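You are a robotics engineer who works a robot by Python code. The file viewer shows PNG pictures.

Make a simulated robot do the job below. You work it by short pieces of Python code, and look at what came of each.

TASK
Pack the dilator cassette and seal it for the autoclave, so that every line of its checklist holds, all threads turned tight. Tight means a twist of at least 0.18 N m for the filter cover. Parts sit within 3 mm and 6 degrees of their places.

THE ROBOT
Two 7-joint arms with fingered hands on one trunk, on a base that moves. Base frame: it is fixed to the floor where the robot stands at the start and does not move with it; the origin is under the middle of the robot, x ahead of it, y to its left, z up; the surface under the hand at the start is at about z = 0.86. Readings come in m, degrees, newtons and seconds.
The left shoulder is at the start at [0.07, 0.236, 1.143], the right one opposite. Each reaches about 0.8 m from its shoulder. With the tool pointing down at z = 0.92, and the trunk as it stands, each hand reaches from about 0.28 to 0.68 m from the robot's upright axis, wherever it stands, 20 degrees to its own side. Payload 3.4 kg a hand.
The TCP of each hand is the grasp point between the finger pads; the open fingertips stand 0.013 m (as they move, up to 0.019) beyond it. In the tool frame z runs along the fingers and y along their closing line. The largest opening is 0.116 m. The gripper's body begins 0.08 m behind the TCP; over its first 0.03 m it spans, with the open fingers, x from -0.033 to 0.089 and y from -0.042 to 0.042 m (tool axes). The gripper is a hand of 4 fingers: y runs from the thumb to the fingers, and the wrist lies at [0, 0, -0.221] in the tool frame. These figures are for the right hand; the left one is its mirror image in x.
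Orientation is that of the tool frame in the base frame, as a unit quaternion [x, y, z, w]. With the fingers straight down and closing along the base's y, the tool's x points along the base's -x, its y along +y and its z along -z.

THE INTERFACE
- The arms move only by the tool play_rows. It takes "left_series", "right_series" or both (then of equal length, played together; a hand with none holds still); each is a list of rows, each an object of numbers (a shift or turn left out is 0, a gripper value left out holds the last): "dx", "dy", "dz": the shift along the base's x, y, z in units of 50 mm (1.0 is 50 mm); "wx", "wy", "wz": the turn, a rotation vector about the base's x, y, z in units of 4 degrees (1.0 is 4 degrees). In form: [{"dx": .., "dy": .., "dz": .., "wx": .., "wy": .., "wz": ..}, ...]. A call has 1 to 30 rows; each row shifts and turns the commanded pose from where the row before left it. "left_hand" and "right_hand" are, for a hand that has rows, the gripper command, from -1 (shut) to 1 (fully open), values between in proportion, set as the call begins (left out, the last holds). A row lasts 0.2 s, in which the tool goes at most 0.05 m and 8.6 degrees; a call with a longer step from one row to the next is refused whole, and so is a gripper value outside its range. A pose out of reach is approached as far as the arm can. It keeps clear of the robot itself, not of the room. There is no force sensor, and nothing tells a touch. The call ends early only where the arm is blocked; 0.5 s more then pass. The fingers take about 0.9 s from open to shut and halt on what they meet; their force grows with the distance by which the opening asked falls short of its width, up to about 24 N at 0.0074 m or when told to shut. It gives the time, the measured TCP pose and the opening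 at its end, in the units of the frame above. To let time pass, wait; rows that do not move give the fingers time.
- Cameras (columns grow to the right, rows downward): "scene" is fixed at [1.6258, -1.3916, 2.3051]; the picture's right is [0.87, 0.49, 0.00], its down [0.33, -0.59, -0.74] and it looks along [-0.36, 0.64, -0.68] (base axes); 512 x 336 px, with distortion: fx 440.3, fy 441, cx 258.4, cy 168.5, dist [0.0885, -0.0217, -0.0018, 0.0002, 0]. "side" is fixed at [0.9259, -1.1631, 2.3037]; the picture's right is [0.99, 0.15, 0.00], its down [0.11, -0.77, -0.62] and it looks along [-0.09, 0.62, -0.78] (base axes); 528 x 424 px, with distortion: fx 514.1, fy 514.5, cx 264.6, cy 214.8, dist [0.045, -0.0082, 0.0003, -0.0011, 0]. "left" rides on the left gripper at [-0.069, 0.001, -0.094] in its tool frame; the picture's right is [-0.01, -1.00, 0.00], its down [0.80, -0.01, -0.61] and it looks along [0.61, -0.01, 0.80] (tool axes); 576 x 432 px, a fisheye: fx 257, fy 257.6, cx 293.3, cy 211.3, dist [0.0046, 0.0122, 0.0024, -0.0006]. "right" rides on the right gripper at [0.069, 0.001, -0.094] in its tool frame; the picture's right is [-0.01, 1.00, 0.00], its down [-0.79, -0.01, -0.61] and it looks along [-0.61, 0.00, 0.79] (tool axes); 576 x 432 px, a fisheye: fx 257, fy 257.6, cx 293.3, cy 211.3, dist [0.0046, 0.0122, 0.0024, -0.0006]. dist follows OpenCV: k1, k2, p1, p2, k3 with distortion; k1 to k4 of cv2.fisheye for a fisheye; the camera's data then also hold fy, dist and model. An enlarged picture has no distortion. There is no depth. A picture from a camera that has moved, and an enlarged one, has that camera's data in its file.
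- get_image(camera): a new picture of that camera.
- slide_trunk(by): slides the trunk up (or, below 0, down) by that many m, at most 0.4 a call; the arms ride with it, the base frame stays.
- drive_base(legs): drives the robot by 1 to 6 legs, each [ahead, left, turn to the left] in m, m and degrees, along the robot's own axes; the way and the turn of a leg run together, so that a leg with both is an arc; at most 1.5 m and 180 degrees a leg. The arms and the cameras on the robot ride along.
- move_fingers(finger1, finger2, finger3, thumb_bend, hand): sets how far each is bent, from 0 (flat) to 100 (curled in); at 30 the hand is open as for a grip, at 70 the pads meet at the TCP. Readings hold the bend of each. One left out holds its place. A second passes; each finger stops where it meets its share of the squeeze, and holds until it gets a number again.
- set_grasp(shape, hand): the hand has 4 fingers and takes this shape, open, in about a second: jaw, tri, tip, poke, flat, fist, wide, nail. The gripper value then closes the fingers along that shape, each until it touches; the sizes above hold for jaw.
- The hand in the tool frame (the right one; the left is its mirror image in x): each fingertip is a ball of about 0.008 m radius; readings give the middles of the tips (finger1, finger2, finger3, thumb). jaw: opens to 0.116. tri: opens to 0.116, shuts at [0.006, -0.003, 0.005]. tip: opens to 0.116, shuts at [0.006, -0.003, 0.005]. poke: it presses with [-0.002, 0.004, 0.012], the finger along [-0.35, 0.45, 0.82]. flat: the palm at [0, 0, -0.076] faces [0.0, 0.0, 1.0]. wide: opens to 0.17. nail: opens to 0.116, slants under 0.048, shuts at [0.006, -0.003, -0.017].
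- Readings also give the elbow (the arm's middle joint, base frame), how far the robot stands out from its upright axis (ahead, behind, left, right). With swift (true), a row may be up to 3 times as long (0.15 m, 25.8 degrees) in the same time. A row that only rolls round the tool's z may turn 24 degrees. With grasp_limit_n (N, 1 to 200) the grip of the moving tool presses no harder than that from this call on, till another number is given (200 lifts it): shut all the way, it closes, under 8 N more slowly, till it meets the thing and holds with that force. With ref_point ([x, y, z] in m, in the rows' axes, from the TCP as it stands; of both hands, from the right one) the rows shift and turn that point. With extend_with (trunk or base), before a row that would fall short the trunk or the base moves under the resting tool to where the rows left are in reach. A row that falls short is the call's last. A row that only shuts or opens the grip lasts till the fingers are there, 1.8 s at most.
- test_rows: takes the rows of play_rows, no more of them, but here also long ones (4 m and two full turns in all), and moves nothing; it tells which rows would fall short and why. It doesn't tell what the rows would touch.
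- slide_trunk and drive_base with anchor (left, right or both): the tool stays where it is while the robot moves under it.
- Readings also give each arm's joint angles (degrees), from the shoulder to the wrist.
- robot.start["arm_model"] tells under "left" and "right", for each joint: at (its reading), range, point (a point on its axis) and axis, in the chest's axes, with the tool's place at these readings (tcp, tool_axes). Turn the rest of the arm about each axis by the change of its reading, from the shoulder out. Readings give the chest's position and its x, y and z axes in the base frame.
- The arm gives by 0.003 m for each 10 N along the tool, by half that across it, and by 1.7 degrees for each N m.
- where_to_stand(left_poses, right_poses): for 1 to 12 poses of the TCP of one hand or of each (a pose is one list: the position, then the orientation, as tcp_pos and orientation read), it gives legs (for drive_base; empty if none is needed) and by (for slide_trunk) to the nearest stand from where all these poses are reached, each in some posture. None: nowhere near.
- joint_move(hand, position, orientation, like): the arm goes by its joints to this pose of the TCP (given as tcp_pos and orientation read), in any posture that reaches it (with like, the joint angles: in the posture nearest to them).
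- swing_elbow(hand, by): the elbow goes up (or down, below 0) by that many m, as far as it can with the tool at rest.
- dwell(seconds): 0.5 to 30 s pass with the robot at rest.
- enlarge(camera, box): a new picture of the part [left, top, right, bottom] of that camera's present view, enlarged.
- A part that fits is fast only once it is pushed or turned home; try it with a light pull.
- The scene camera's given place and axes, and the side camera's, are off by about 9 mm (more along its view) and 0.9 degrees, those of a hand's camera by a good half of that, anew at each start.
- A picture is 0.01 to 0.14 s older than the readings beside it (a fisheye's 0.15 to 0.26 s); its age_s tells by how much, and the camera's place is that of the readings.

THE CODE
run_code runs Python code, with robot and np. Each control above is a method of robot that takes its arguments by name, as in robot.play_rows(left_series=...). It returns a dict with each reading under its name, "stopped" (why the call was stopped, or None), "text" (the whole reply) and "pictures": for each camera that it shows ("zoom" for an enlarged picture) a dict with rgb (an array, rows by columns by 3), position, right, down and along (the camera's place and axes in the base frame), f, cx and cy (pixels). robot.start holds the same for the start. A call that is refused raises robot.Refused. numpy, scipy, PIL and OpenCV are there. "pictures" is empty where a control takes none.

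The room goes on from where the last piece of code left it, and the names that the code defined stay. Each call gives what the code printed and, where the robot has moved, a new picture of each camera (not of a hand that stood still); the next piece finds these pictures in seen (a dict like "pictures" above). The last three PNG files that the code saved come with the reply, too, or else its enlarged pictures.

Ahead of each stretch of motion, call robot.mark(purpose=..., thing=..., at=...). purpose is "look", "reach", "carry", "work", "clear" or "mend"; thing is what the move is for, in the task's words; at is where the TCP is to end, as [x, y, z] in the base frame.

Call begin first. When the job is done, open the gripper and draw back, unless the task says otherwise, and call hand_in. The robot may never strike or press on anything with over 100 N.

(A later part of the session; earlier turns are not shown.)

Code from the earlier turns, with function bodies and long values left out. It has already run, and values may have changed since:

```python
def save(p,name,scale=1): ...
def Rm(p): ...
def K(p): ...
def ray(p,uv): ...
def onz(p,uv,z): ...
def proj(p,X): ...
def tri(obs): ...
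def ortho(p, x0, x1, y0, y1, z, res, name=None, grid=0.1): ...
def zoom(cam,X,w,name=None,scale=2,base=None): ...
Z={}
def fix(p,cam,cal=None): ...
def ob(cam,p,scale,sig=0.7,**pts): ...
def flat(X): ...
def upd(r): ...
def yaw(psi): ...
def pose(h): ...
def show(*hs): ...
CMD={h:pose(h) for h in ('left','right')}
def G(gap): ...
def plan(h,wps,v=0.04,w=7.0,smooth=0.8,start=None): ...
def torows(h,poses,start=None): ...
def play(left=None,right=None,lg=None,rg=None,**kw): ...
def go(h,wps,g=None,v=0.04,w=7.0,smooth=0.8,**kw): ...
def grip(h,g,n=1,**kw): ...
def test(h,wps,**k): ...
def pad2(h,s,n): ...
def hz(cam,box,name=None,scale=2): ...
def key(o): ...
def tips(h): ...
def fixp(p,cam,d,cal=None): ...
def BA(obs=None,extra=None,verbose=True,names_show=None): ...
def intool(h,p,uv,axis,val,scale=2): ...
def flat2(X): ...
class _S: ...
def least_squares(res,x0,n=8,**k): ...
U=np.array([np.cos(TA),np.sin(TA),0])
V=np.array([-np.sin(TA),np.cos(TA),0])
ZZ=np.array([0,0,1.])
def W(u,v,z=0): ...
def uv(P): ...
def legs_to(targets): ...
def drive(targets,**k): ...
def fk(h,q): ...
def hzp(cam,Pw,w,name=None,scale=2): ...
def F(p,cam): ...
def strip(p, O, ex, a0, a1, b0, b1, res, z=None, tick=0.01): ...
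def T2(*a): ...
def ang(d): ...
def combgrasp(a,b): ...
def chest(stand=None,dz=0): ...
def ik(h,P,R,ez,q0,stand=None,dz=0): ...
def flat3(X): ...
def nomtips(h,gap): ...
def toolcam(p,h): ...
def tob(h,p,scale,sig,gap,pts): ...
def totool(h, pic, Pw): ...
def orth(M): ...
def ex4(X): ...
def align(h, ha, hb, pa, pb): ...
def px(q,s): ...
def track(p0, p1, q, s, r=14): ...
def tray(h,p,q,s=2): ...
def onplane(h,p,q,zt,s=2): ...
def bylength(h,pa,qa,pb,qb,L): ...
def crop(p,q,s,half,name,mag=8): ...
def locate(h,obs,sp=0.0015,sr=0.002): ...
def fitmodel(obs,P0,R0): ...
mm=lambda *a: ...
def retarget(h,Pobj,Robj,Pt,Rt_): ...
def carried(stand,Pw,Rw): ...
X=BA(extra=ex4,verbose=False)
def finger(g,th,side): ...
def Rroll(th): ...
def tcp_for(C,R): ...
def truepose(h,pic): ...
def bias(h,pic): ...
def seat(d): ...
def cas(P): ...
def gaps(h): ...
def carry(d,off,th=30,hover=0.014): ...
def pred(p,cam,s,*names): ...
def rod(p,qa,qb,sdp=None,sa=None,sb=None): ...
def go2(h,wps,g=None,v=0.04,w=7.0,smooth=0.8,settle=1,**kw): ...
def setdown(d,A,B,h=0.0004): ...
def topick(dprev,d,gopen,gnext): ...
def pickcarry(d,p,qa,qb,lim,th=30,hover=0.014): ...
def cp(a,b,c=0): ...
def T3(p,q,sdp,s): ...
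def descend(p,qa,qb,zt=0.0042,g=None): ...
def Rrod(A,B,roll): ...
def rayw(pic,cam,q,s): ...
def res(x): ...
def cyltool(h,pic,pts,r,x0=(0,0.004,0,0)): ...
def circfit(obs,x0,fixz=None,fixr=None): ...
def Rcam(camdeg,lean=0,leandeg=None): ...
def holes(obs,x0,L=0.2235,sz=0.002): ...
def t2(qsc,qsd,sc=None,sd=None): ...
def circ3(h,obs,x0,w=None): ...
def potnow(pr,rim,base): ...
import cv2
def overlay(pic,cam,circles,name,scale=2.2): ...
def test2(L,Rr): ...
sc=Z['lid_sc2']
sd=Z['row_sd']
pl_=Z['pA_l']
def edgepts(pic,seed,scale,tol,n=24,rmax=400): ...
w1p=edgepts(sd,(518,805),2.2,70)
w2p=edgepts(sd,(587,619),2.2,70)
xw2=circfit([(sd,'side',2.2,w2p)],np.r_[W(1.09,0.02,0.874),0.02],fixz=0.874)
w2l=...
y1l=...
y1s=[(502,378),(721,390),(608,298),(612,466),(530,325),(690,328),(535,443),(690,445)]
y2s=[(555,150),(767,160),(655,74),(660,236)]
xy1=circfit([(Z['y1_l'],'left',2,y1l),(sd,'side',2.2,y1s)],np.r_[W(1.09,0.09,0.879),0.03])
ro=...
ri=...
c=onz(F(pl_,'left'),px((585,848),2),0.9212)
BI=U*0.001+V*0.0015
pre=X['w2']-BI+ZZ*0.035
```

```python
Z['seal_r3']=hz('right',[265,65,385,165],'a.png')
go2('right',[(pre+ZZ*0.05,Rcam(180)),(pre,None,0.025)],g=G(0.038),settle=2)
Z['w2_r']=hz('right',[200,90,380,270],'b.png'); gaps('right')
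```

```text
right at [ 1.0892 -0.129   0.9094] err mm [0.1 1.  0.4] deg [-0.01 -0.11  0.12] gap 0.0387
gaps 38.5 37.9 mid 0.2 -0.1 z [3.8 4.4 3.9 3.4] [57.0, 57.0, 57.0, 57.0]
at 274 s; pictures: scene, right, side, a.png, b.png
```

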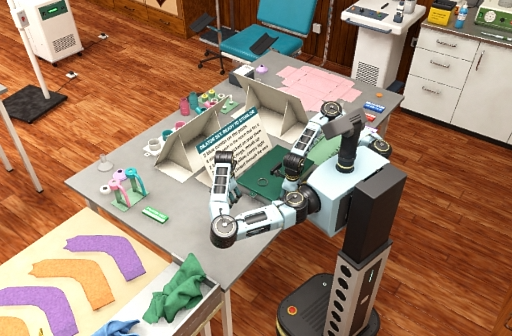

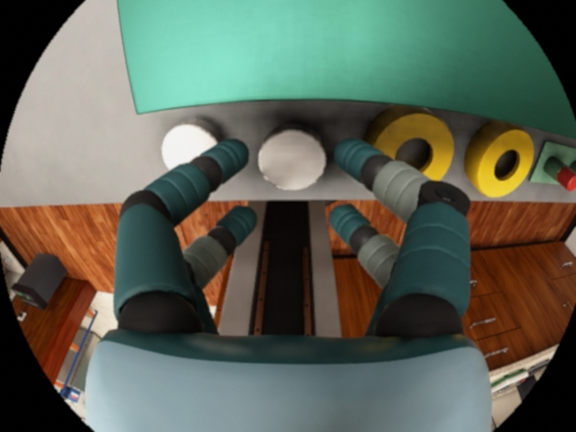

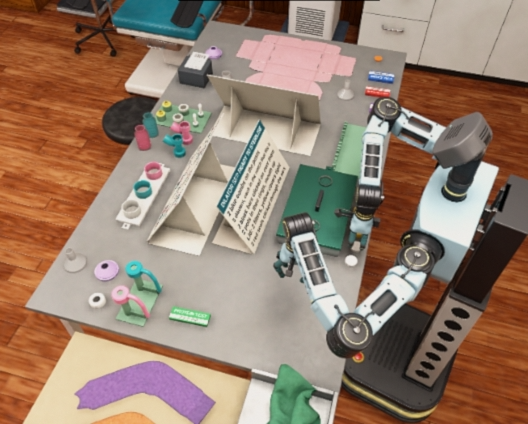

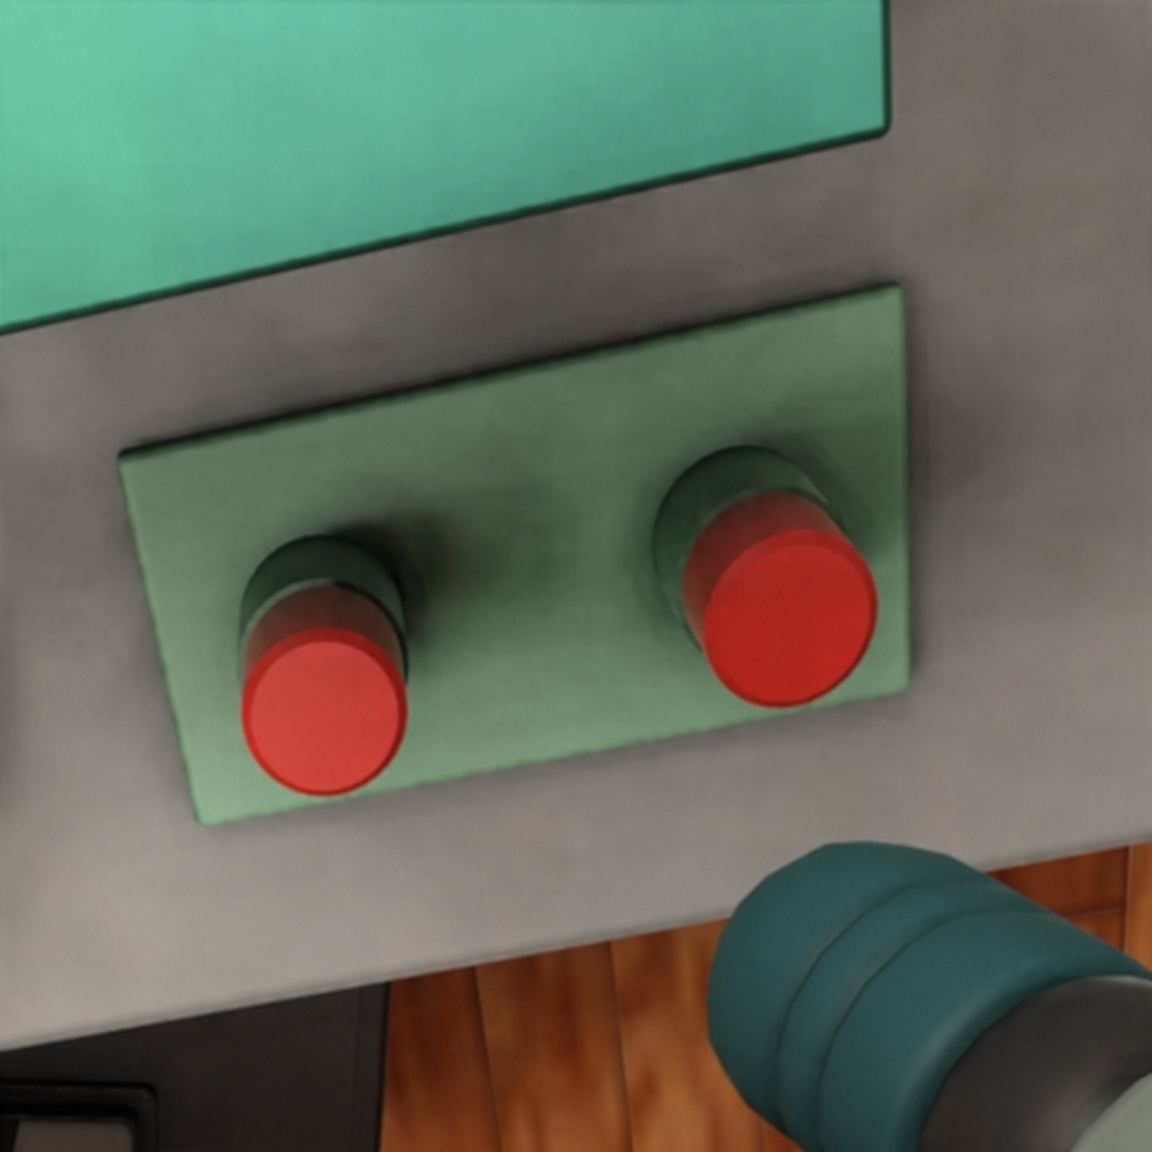

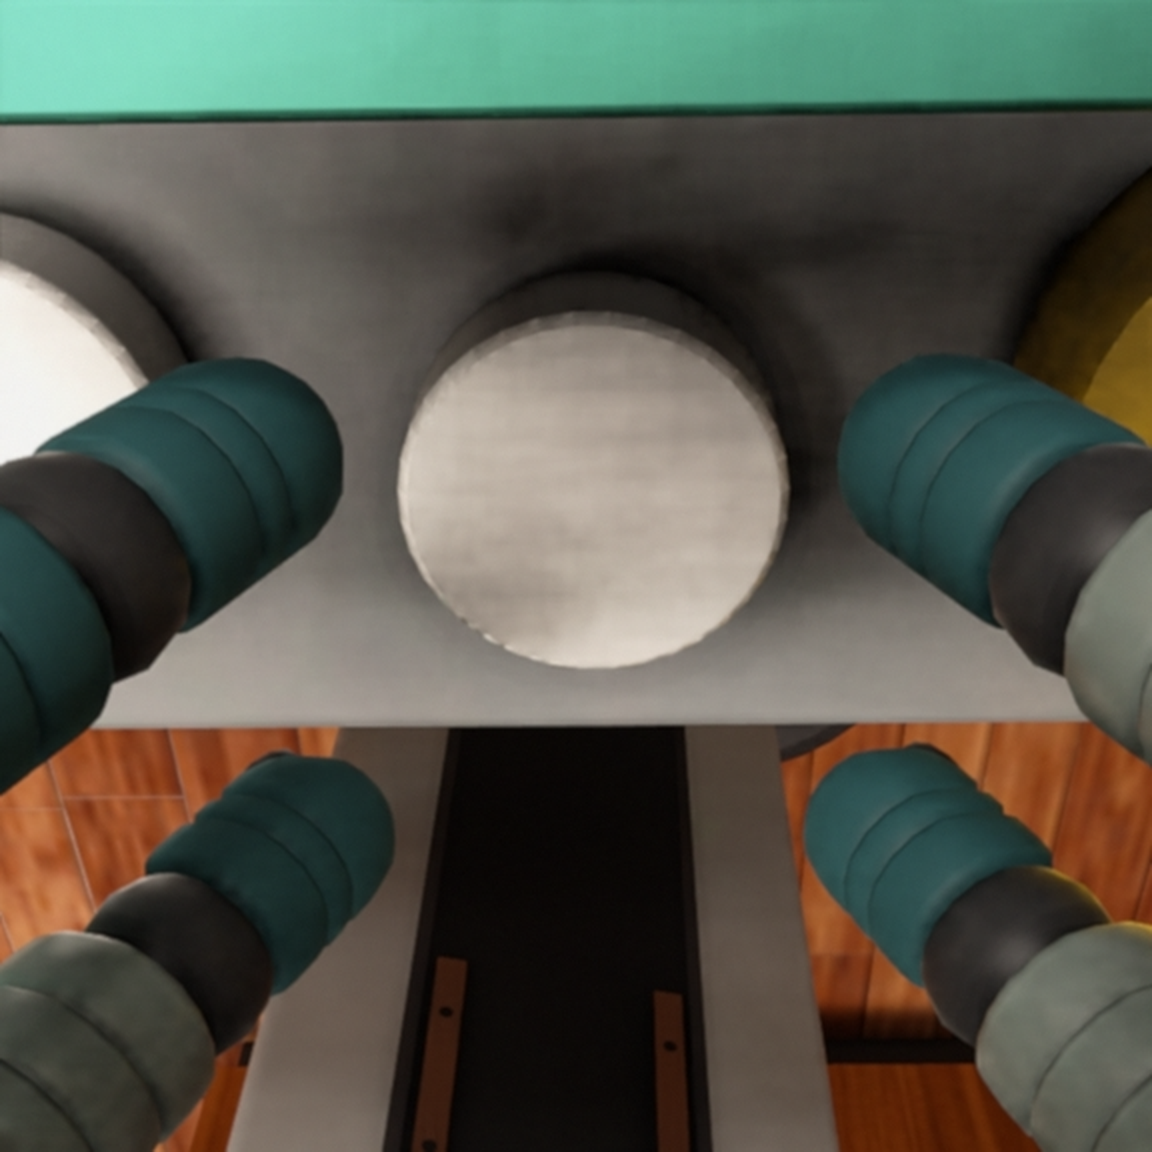

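```python
p=Z['w2_r']
top=[(398,490),(420,405),(490,338),(590,311),(690,335),(765,400),(790,487),(765,575),(690,643),(595,668),(500,645),(425,580)]
c,n=circ3('right',[(p,top,0.01985,0,1)],[0,0,0.035,0,0],w=300)
bot=[(470,318),(530,282),(595,270),(660,282),(720,322)]
for dz in (0.010,0.011,0.012): circ3('right',[(p,top,0.01985,0,1),(p,bot,0.01985,dz,1)],[0,0,0.035,0,0],w=300)
bias('right',p)
circfit([(p,'right',2,top)],xw2,fixr=0.01985)
```

```text
centre in tool [-0.6 -0.5 36. ] tilt [ 0. -0.] rms 0.1
centre in tool [-0.3 -0.5 35.7] tilt [ 0. -0.] rms 0.16
centre in tool [-0.6 -0.5 36. ] tilt [ 0. -0.] rms 0.12
centre in tool [-0.9 -0.6 36.4] tilt [-0. -0.] rms 0.15
true-cmd (u,v,z) mm [-0.4  1.1  1.5] rot [-0.02 -0.23 -0.01]
centre [1.097  0.0196 0.8746] dia 39.7 rms 0.1
at 274 s; pictures: none, as the robot has not moved
```

```python
P,R=CMD['right']
gp=P+R.apply([c[0],c[1],0.0342]); print(uv(gp))
robot.mark(purpose='reach',thing='filter',at=list(gp))
go2('right',[(gp+ZZ*0.008,None,0.015),(gp,None,0.006)],smooth=0.5,settle=1)
grip('right',-1,n=1,grasp_limit_n=7); gaps('right')
Z['w2_g']=hz('right',[200,100,380,280],'a.png')
```

```text
[1.0973 0.0185 0.8748]
  right at [ 1.0899 -0.1292  0.8767] err mm [0.2 1.4 1.9] deg [-0.01 -0.11  0.12] gap 0.0387
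  right at [ 1.09   -0.1293  0.8767] err mm [0.3 1.3 1.9] deg [-0.01 -0.11  0.12] gap 0.0199
gaps 12.7 14.8 mid 0.6 -2.5 z [4.2 3.5 4.  2.7] [65.0, 67.0, 63.0, 64.0]
at 277 s; pictures: scene, right, side, a.png
```

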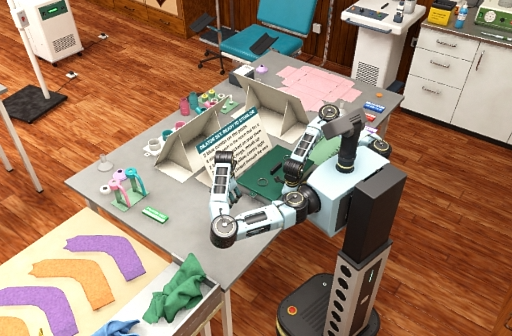

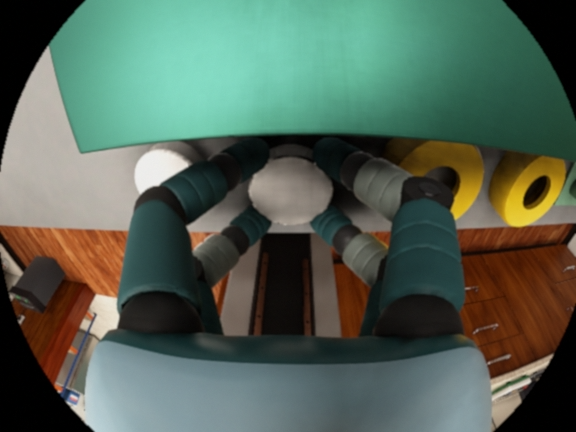

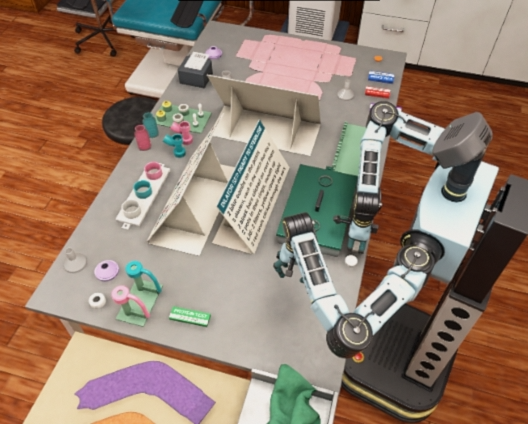

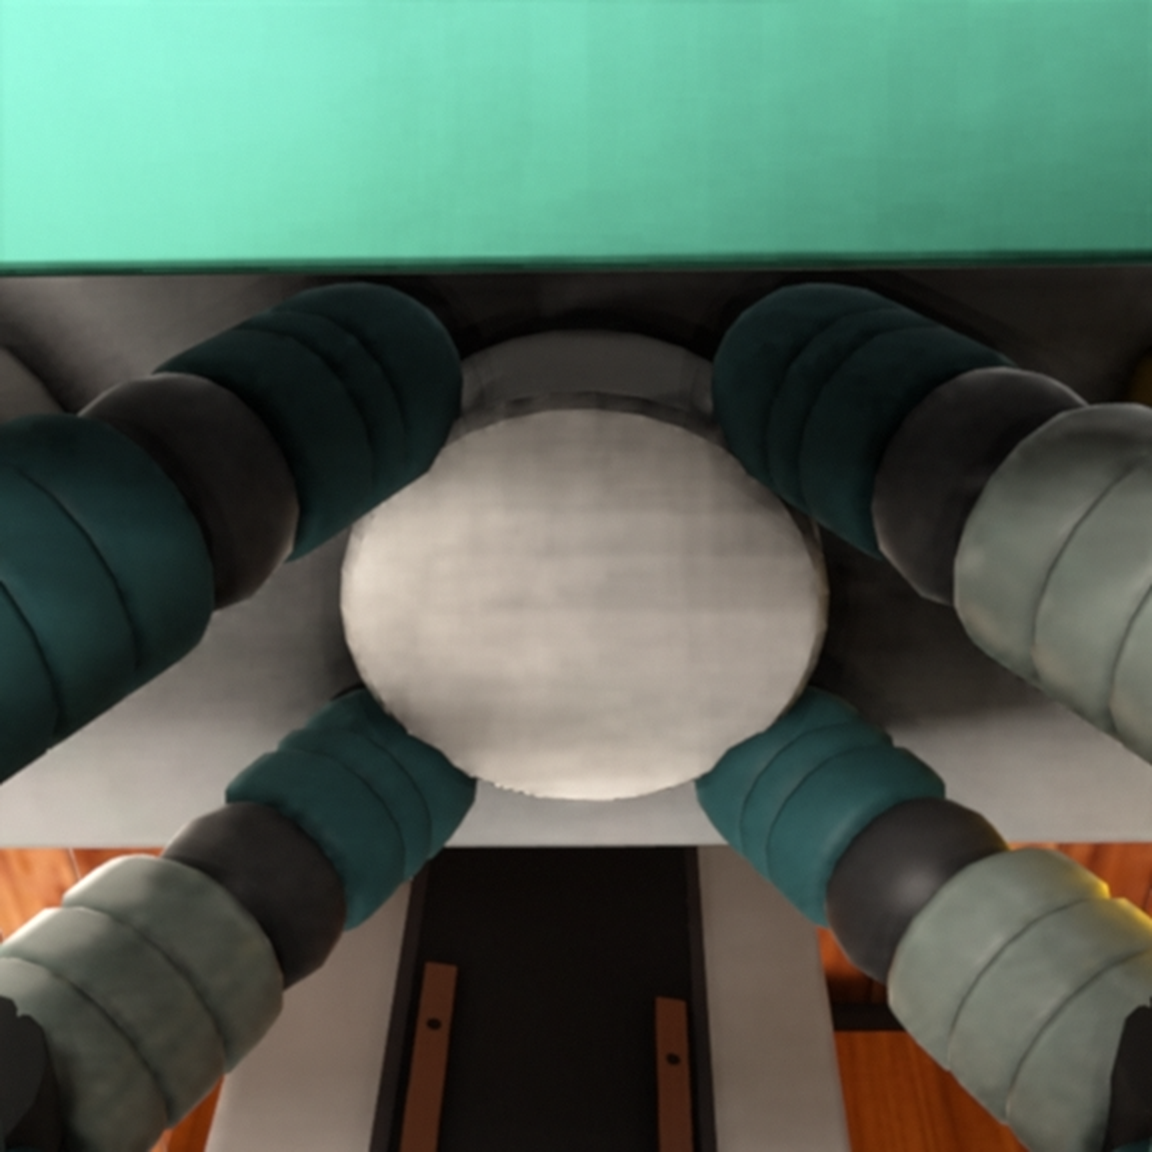

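```python
BI=U*0.0+V*0.0012
hov=X['pB']-BI; hov[2]=0.949
robot.mark(purpose='carry',thing='filter',at=list(hov-ZZ*0.012))
go2('right',[(gp+ZZ*0.02,None,0.012),(gp+ZZ*0.085,None,0.03),(W(1.01,0.19,0.972),None),(hov+ZZ*0.015,None,0.03),(hov,None,0.012)],settle=2)
gaps('right')
Z['f1_h']=hz('right',[200,90,380,270],'a.png')
Z['f1_sc']=hzp('scene',X['pB']+ZZ*0.01,40,'b.png',2.2)
Z['f1_sd']=hzp('side',X['pB']+ZZ*0.01,44,'c.png',2.2)
```

```text
right at [0.9629 0.1035 0.9486] err mm [-0.1  1.7 -0.4] deg [-0.01 -0.11  0.12] gap 0.0187
gaps 12.7 14.2 mid 0.6 -2.8 z [4.2 2.6 4.  2.7] [65.0, 68.0, 64.0, 64.0]
at 280 s; pictures: scene, right, side, a.png, b.png, c.png
```

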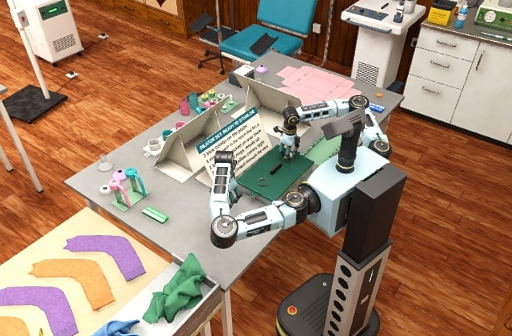

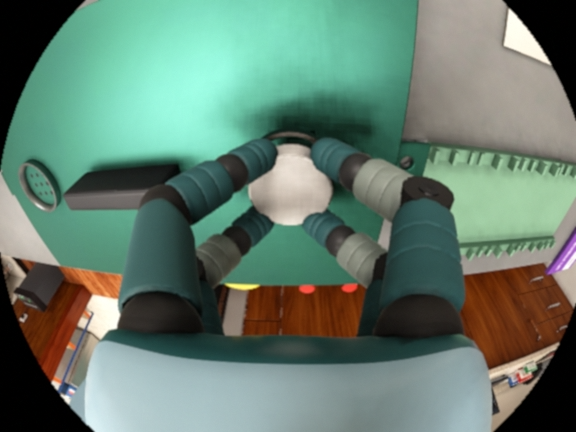

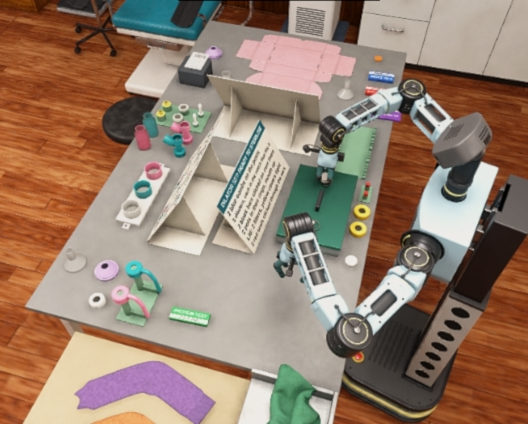

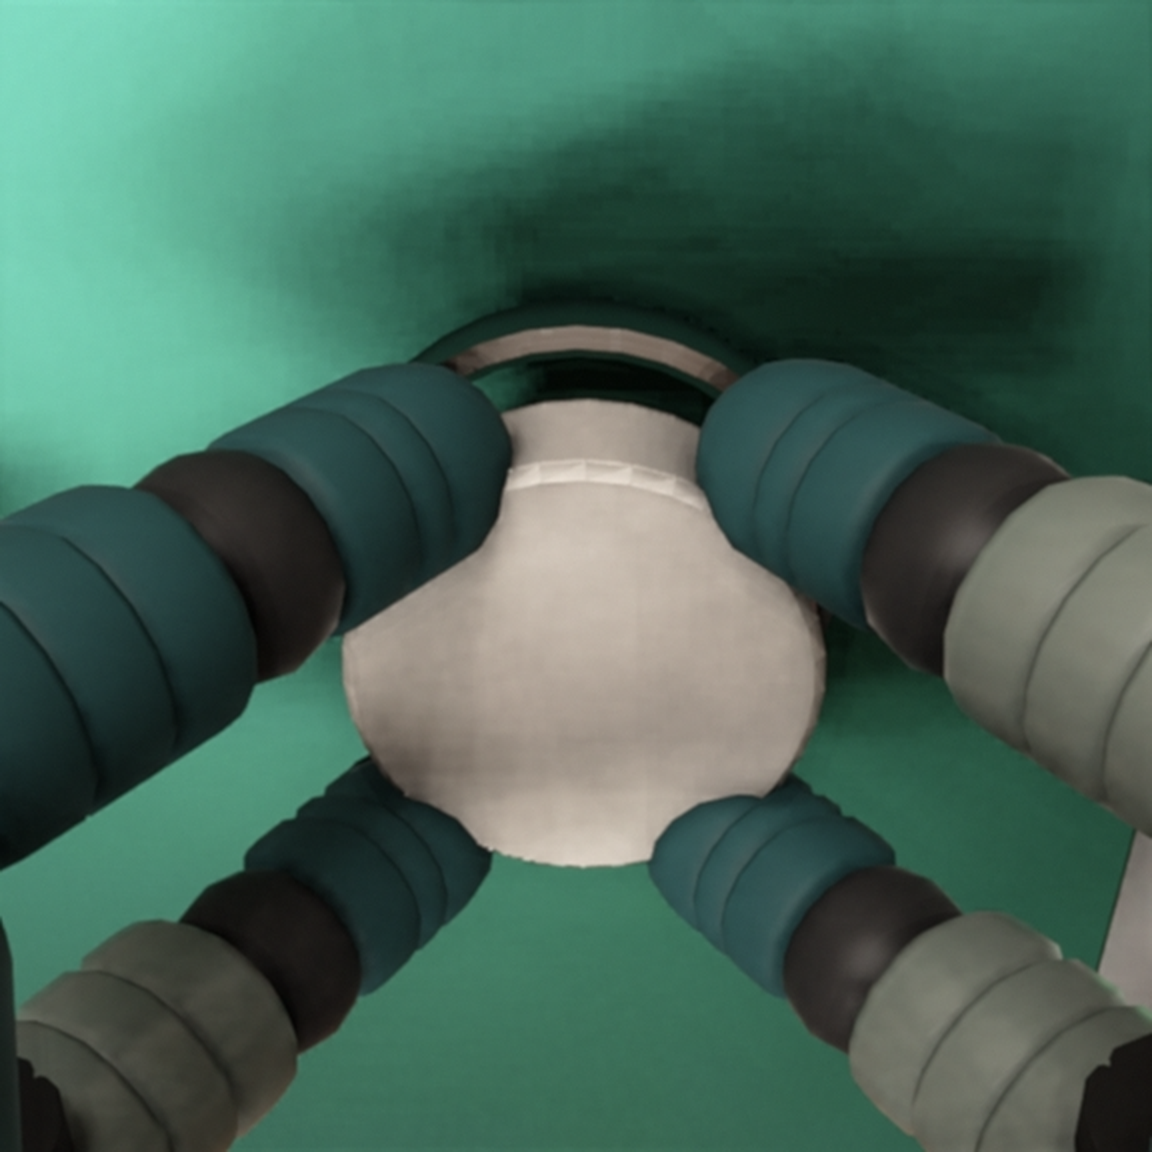

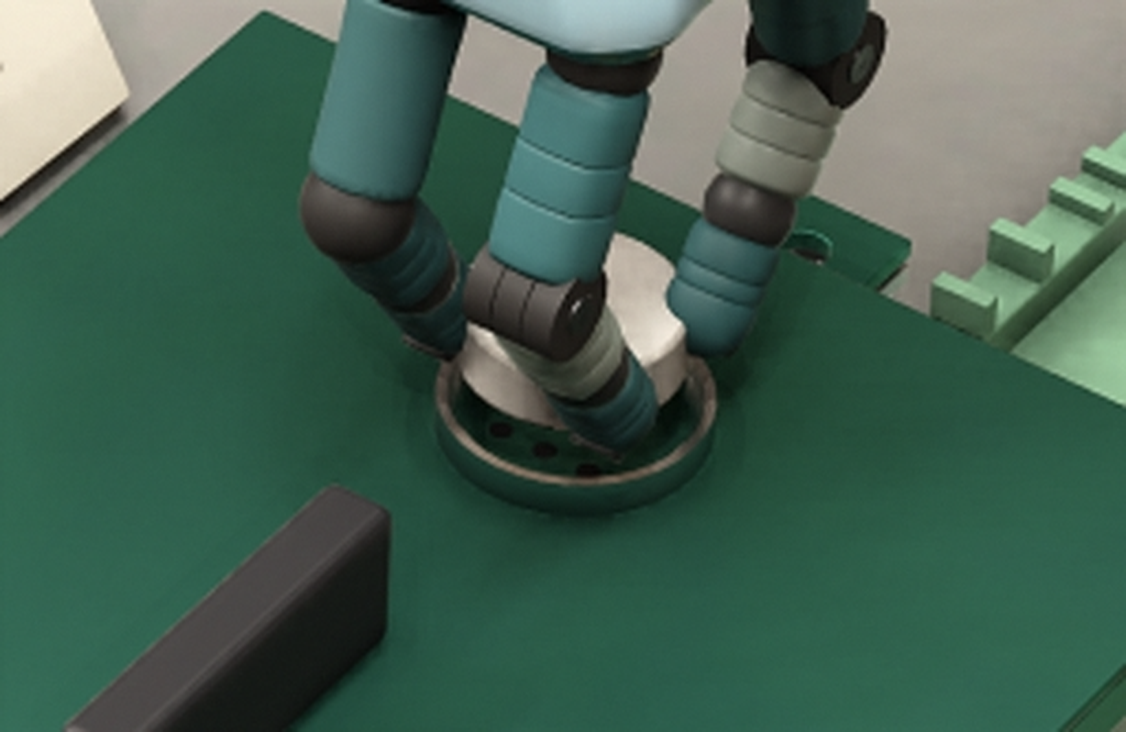

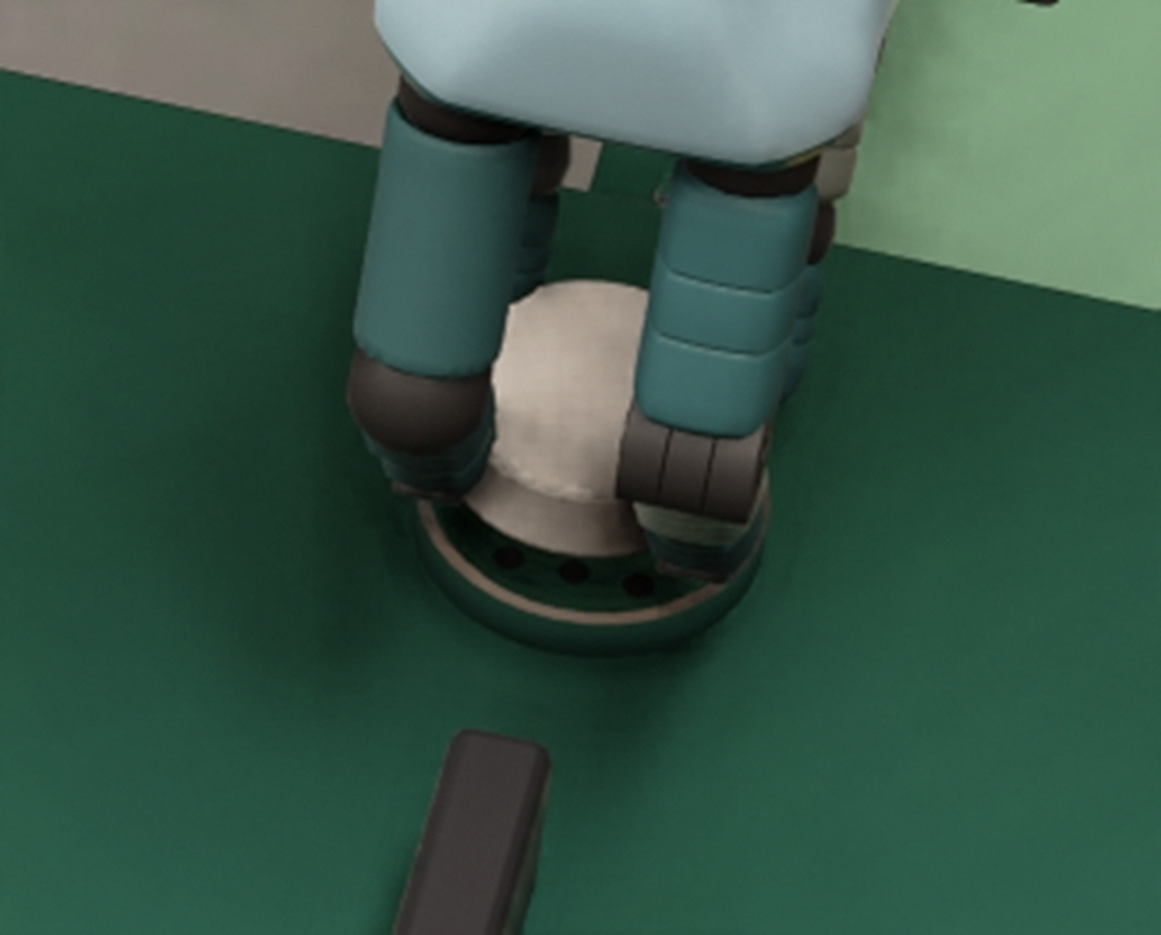

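```python
p=Z['f1_h']
top=[(342,660),(352,715),(385,778),(500,852),(585,867),(640,861),(790,765),(818,705),(826,660),(817,605),(582,459),(535,463),(635,465),(680,477)]
bot=[(505,412),(540,402),(585,399),(640,405),(698,426)]
cf,nf=circ3('right',[(p,top,0.01985,0,1),(p,bot,0.01985,0.011,1)],[0,0,0.002,0,0],w=3)
cf,nf=circ3('right',[(p,top,0.01985,0,1),(p,bot,0.01985,0.011,1)],[0,0,0.002,0,0],w=300)
ro=[(447,363),(485,341),(533,327),(585,325),(640,332),(690,348),(738,377)]
ri=[(470,376),(505,360),(540,352),(585,350),(630,354),(675,368),(720,392)]
P,R=truepose('right',p); bias('right',p)
print('pB in tool',(R.inv().apply(X['pB']+ZZ*0.007-P)*1000).round(1))
for zt in (0.0195,0.0205,0.0215):
    def res(x): return np.r_[[np.linalg.norm(onplane('right',p,q,zt)[:2]-x)-0.0245 for q in ro],[np.linalg.norm(onplane('right',p,q,zt)[:2]-x)-0.0223 for q in ri]]*1000
    x=least_squares(res,np.zeros(2)).x; print(zt,(x*1000).round(1),np.abs(res(x)).max().round(2))
circfit([(Z['f1_sc'],'scene',2.2,[(436,392),(450,440),(500,472),(575,486),(650,474),(703,440),(717,398)]),(Z['f1_sd'],'side',2.2,[(417,505),(450,570),(520,613),(595,625),(670,612)]),(p,'right',2,ro)],np.r_[X['pB']+ZZ*0.007,0.0245],fixr=0.0245)
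```

```text
centre in tool [ 0.5 -1.   1.1] tilt [ 0.2 -0.7] rms 0.1
centre in tool [ 0.5 -1.1  1.1] tilt [ 0. -0.] rms 0.11
true-cmd (u,v,z) mm [-0.4  1.7  1.4] rot [ 0.02 -0.17 -0.03]
pB in tool [-0.3 -0.5 22.2]
0.0195 [-0.8 -1.5] 0.47
0.0205 [-1.1 -1.5] 0.44
0.0215 [-1.5 -1.5] 0.42
centre [0.9413 0.2319 0.9295] dia 49.0 rms 0.3
at 280 s; pictures: none, as the robot has not moved
```

```python
P,R=CMD['right']
put=P+U*0.0013-ZZ*0.0102
go2('right',[(put+ZZ*0.006,None,0.004),(put,None,0.004)],smooth=0.5,settle=1)
robot.mark(purpose='clear',thing='filter',at=list(put+ZZ*0.03))
grip('right',G(0.038),n=3); gaps('right')
Z['f1_p']=hz('right',[200,100,380,280],'a.png')
Z['f1_sc']=hzp('scene',X['pB']+ZZ*0.01,40,'b.png',2.2)
```

```text
right at [0.9641 0.103  0.9401] err mm [-0.2  1.3  1.3] deg [-0.01 -0.11  0.  ] gap 0.0184
  right at [0.9648 0.1024 0.9394] err mm [0.5 0.7 0.6] deg [-0.01 -0.11  0.12] gap 0.0385
gaps 38.0 38.2 mid -0.3 0.4 z [4.7 4.9 4.2 4.6] [57.0, 57.0, 57.0, 56.0]
at 283 s; pictures: scene, right, side, a.png, b.png
```

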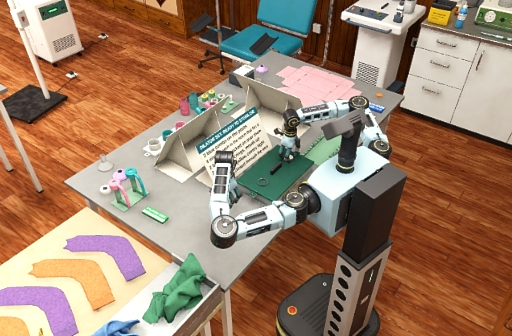

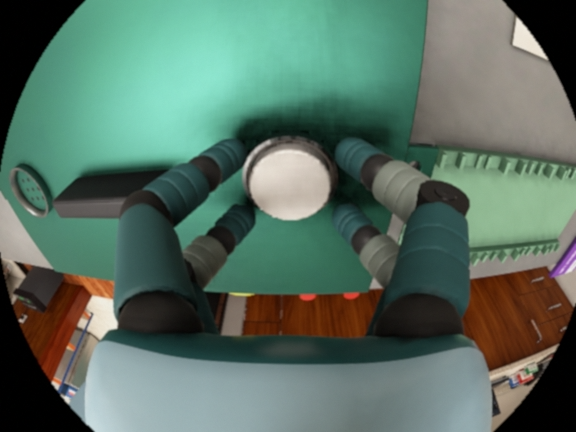

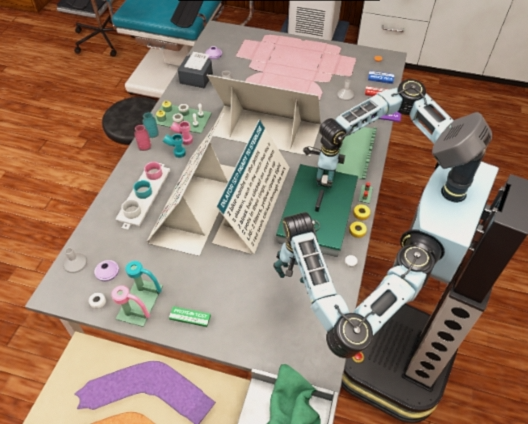

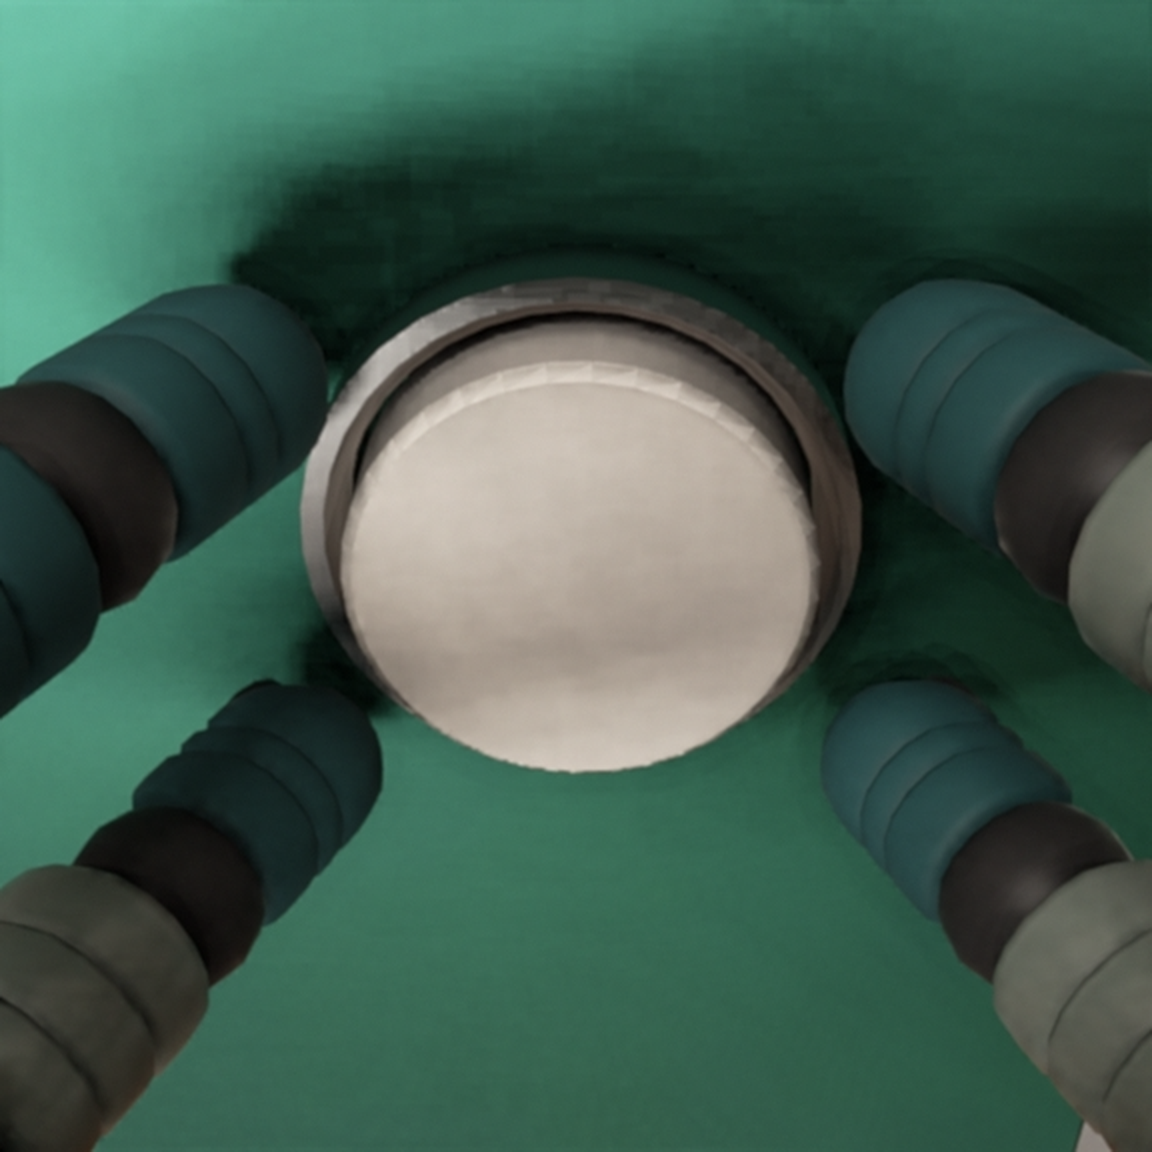

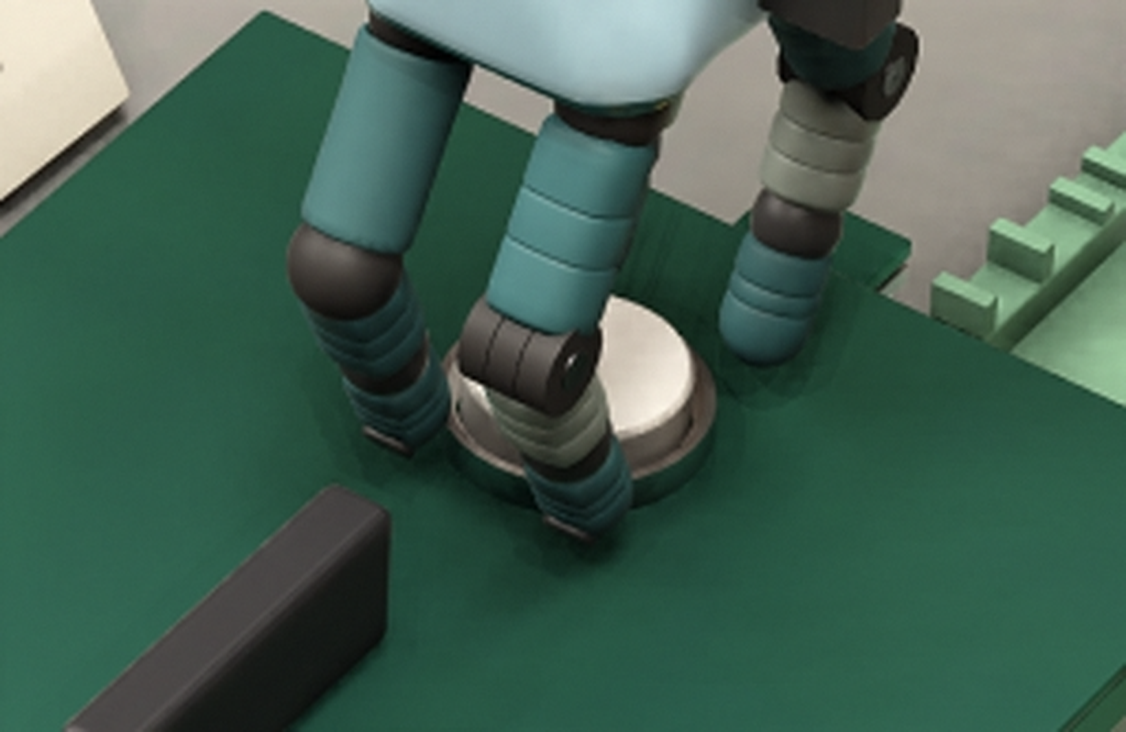

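```python
p=hz('right',[200,100,380,280],'a.png'); Z['f1_p2']=p
p0=Z['f1_p']
top=[(342,575),(360,480),(420,412),(500,372),(580,361),(680,380),(755,428),(805,505),(818,580),(795,675),(730,735),(660,762),(580,773),(490,757),(410,712),(360,650)]
ro=[(301,520),(325,420),(370,355),(470,295),(580,278),(690,297),(790,365),(845,450),(862,525),(840,620),(800,680),(320,605),(365,672)]
circ3('right',[(p0,top,0.01985,0,1)],[0,0,0.002,0,0],w=300)
circ3('right',[(p0,ro,0.0245,0,1)],[0,0,0.002,0,0],w=300); bias('right',p0)
```

```text
centre in tool [ 1.2 -1.3  3.9] tilt [-0.  0.] rms 0.2
centre in tool [-0.3 -1.4 12.7] tilt [-0.  0.] rms 0.15
true-cmd (u,v,z) mm [0.4 2.6 0.8] rot [-0.12 -0.18  0.02]
at 283 s; pictures: a.png
```

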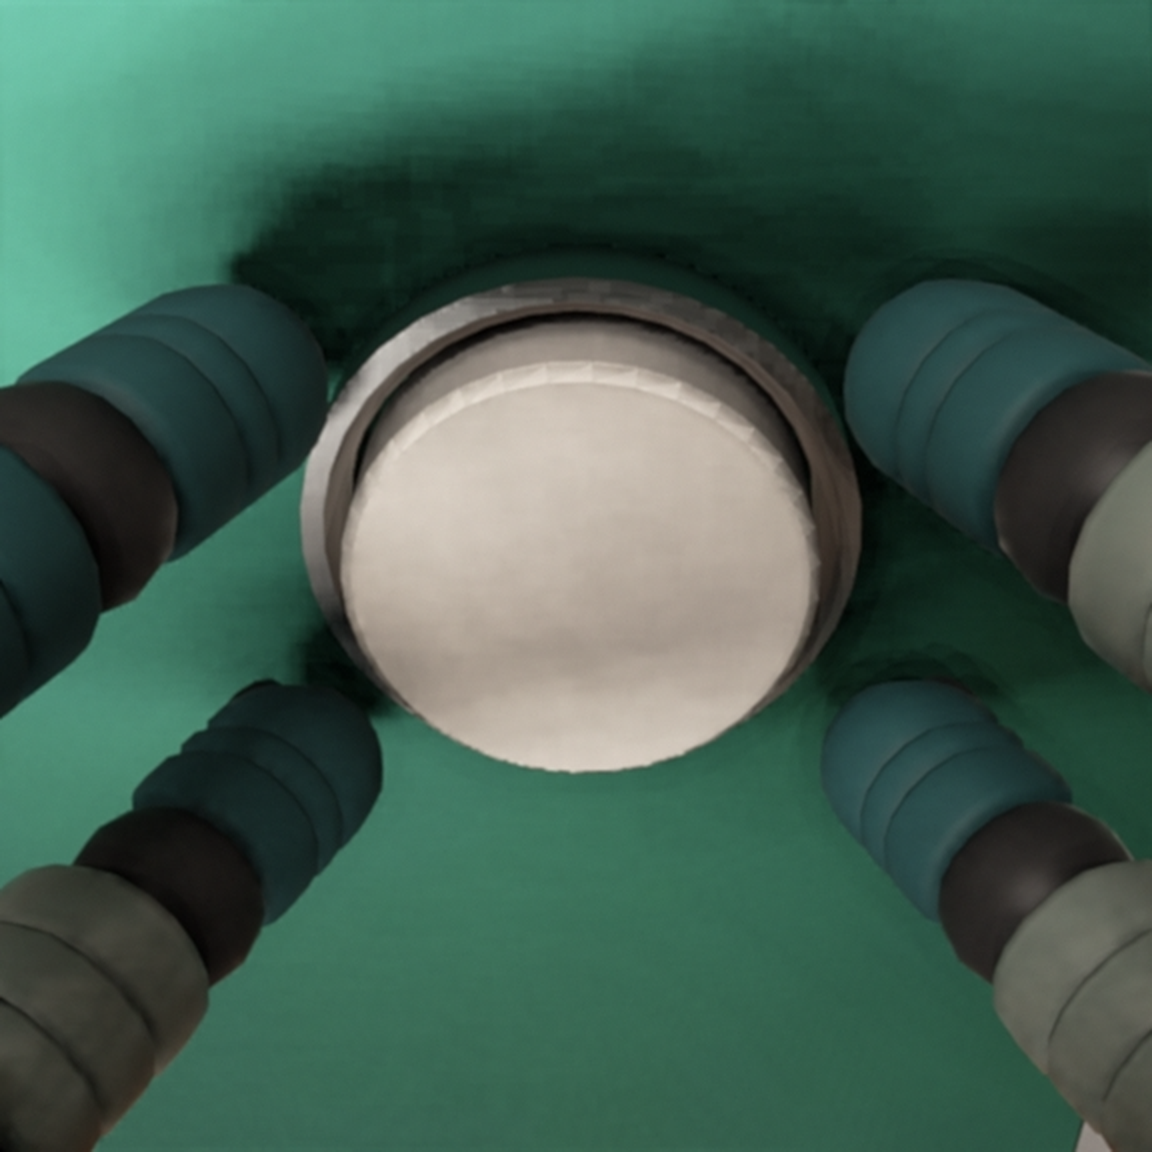

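```python
P,R=CMD['right']
gp=X['w1']-U*0.0003-V*0.0015; gp[2]=0.8748
wps=[(P+ZZ*0.035,None,0.02),(W(1.02,0.17,0.978),None),(gp+ZZ*0.09,None),(gp+ZZ*0.025,None,0.025),(gp,None,0.008)]
test('right',wps)
robot.mark(purpose='reach',thing='filter',at=list(gp))
go2('right',wps,settle=2)
Z['w1_r']=hz('right',[200,100,380,280],'a.png')
Z['f1_sc']=hzp('scene',X['pB']+ZZ*0.01,24,'b.png',2.2)
Z['f1_sd']=hzp('side',X['pB']+ZZ*0.01,28,'c.png',2.2)
```

```text
every row is in reach
right fingertips at the last pose, as now bent (base frame): [[1.06, -0.16, 0.87], [1.097, -0.165, 0.87], [1.09, -0.219, 0.87], [1.053, -0.214, 0.871]]
  right at [ 1.0748 -0.1891  0.8759] err mm [-0.3  1.6  1.1] deg [-0.01 -0.11  0.12] gap 0.0385
at 288 s; pictures: scene, right, side, a.png, b.png, c.png
```

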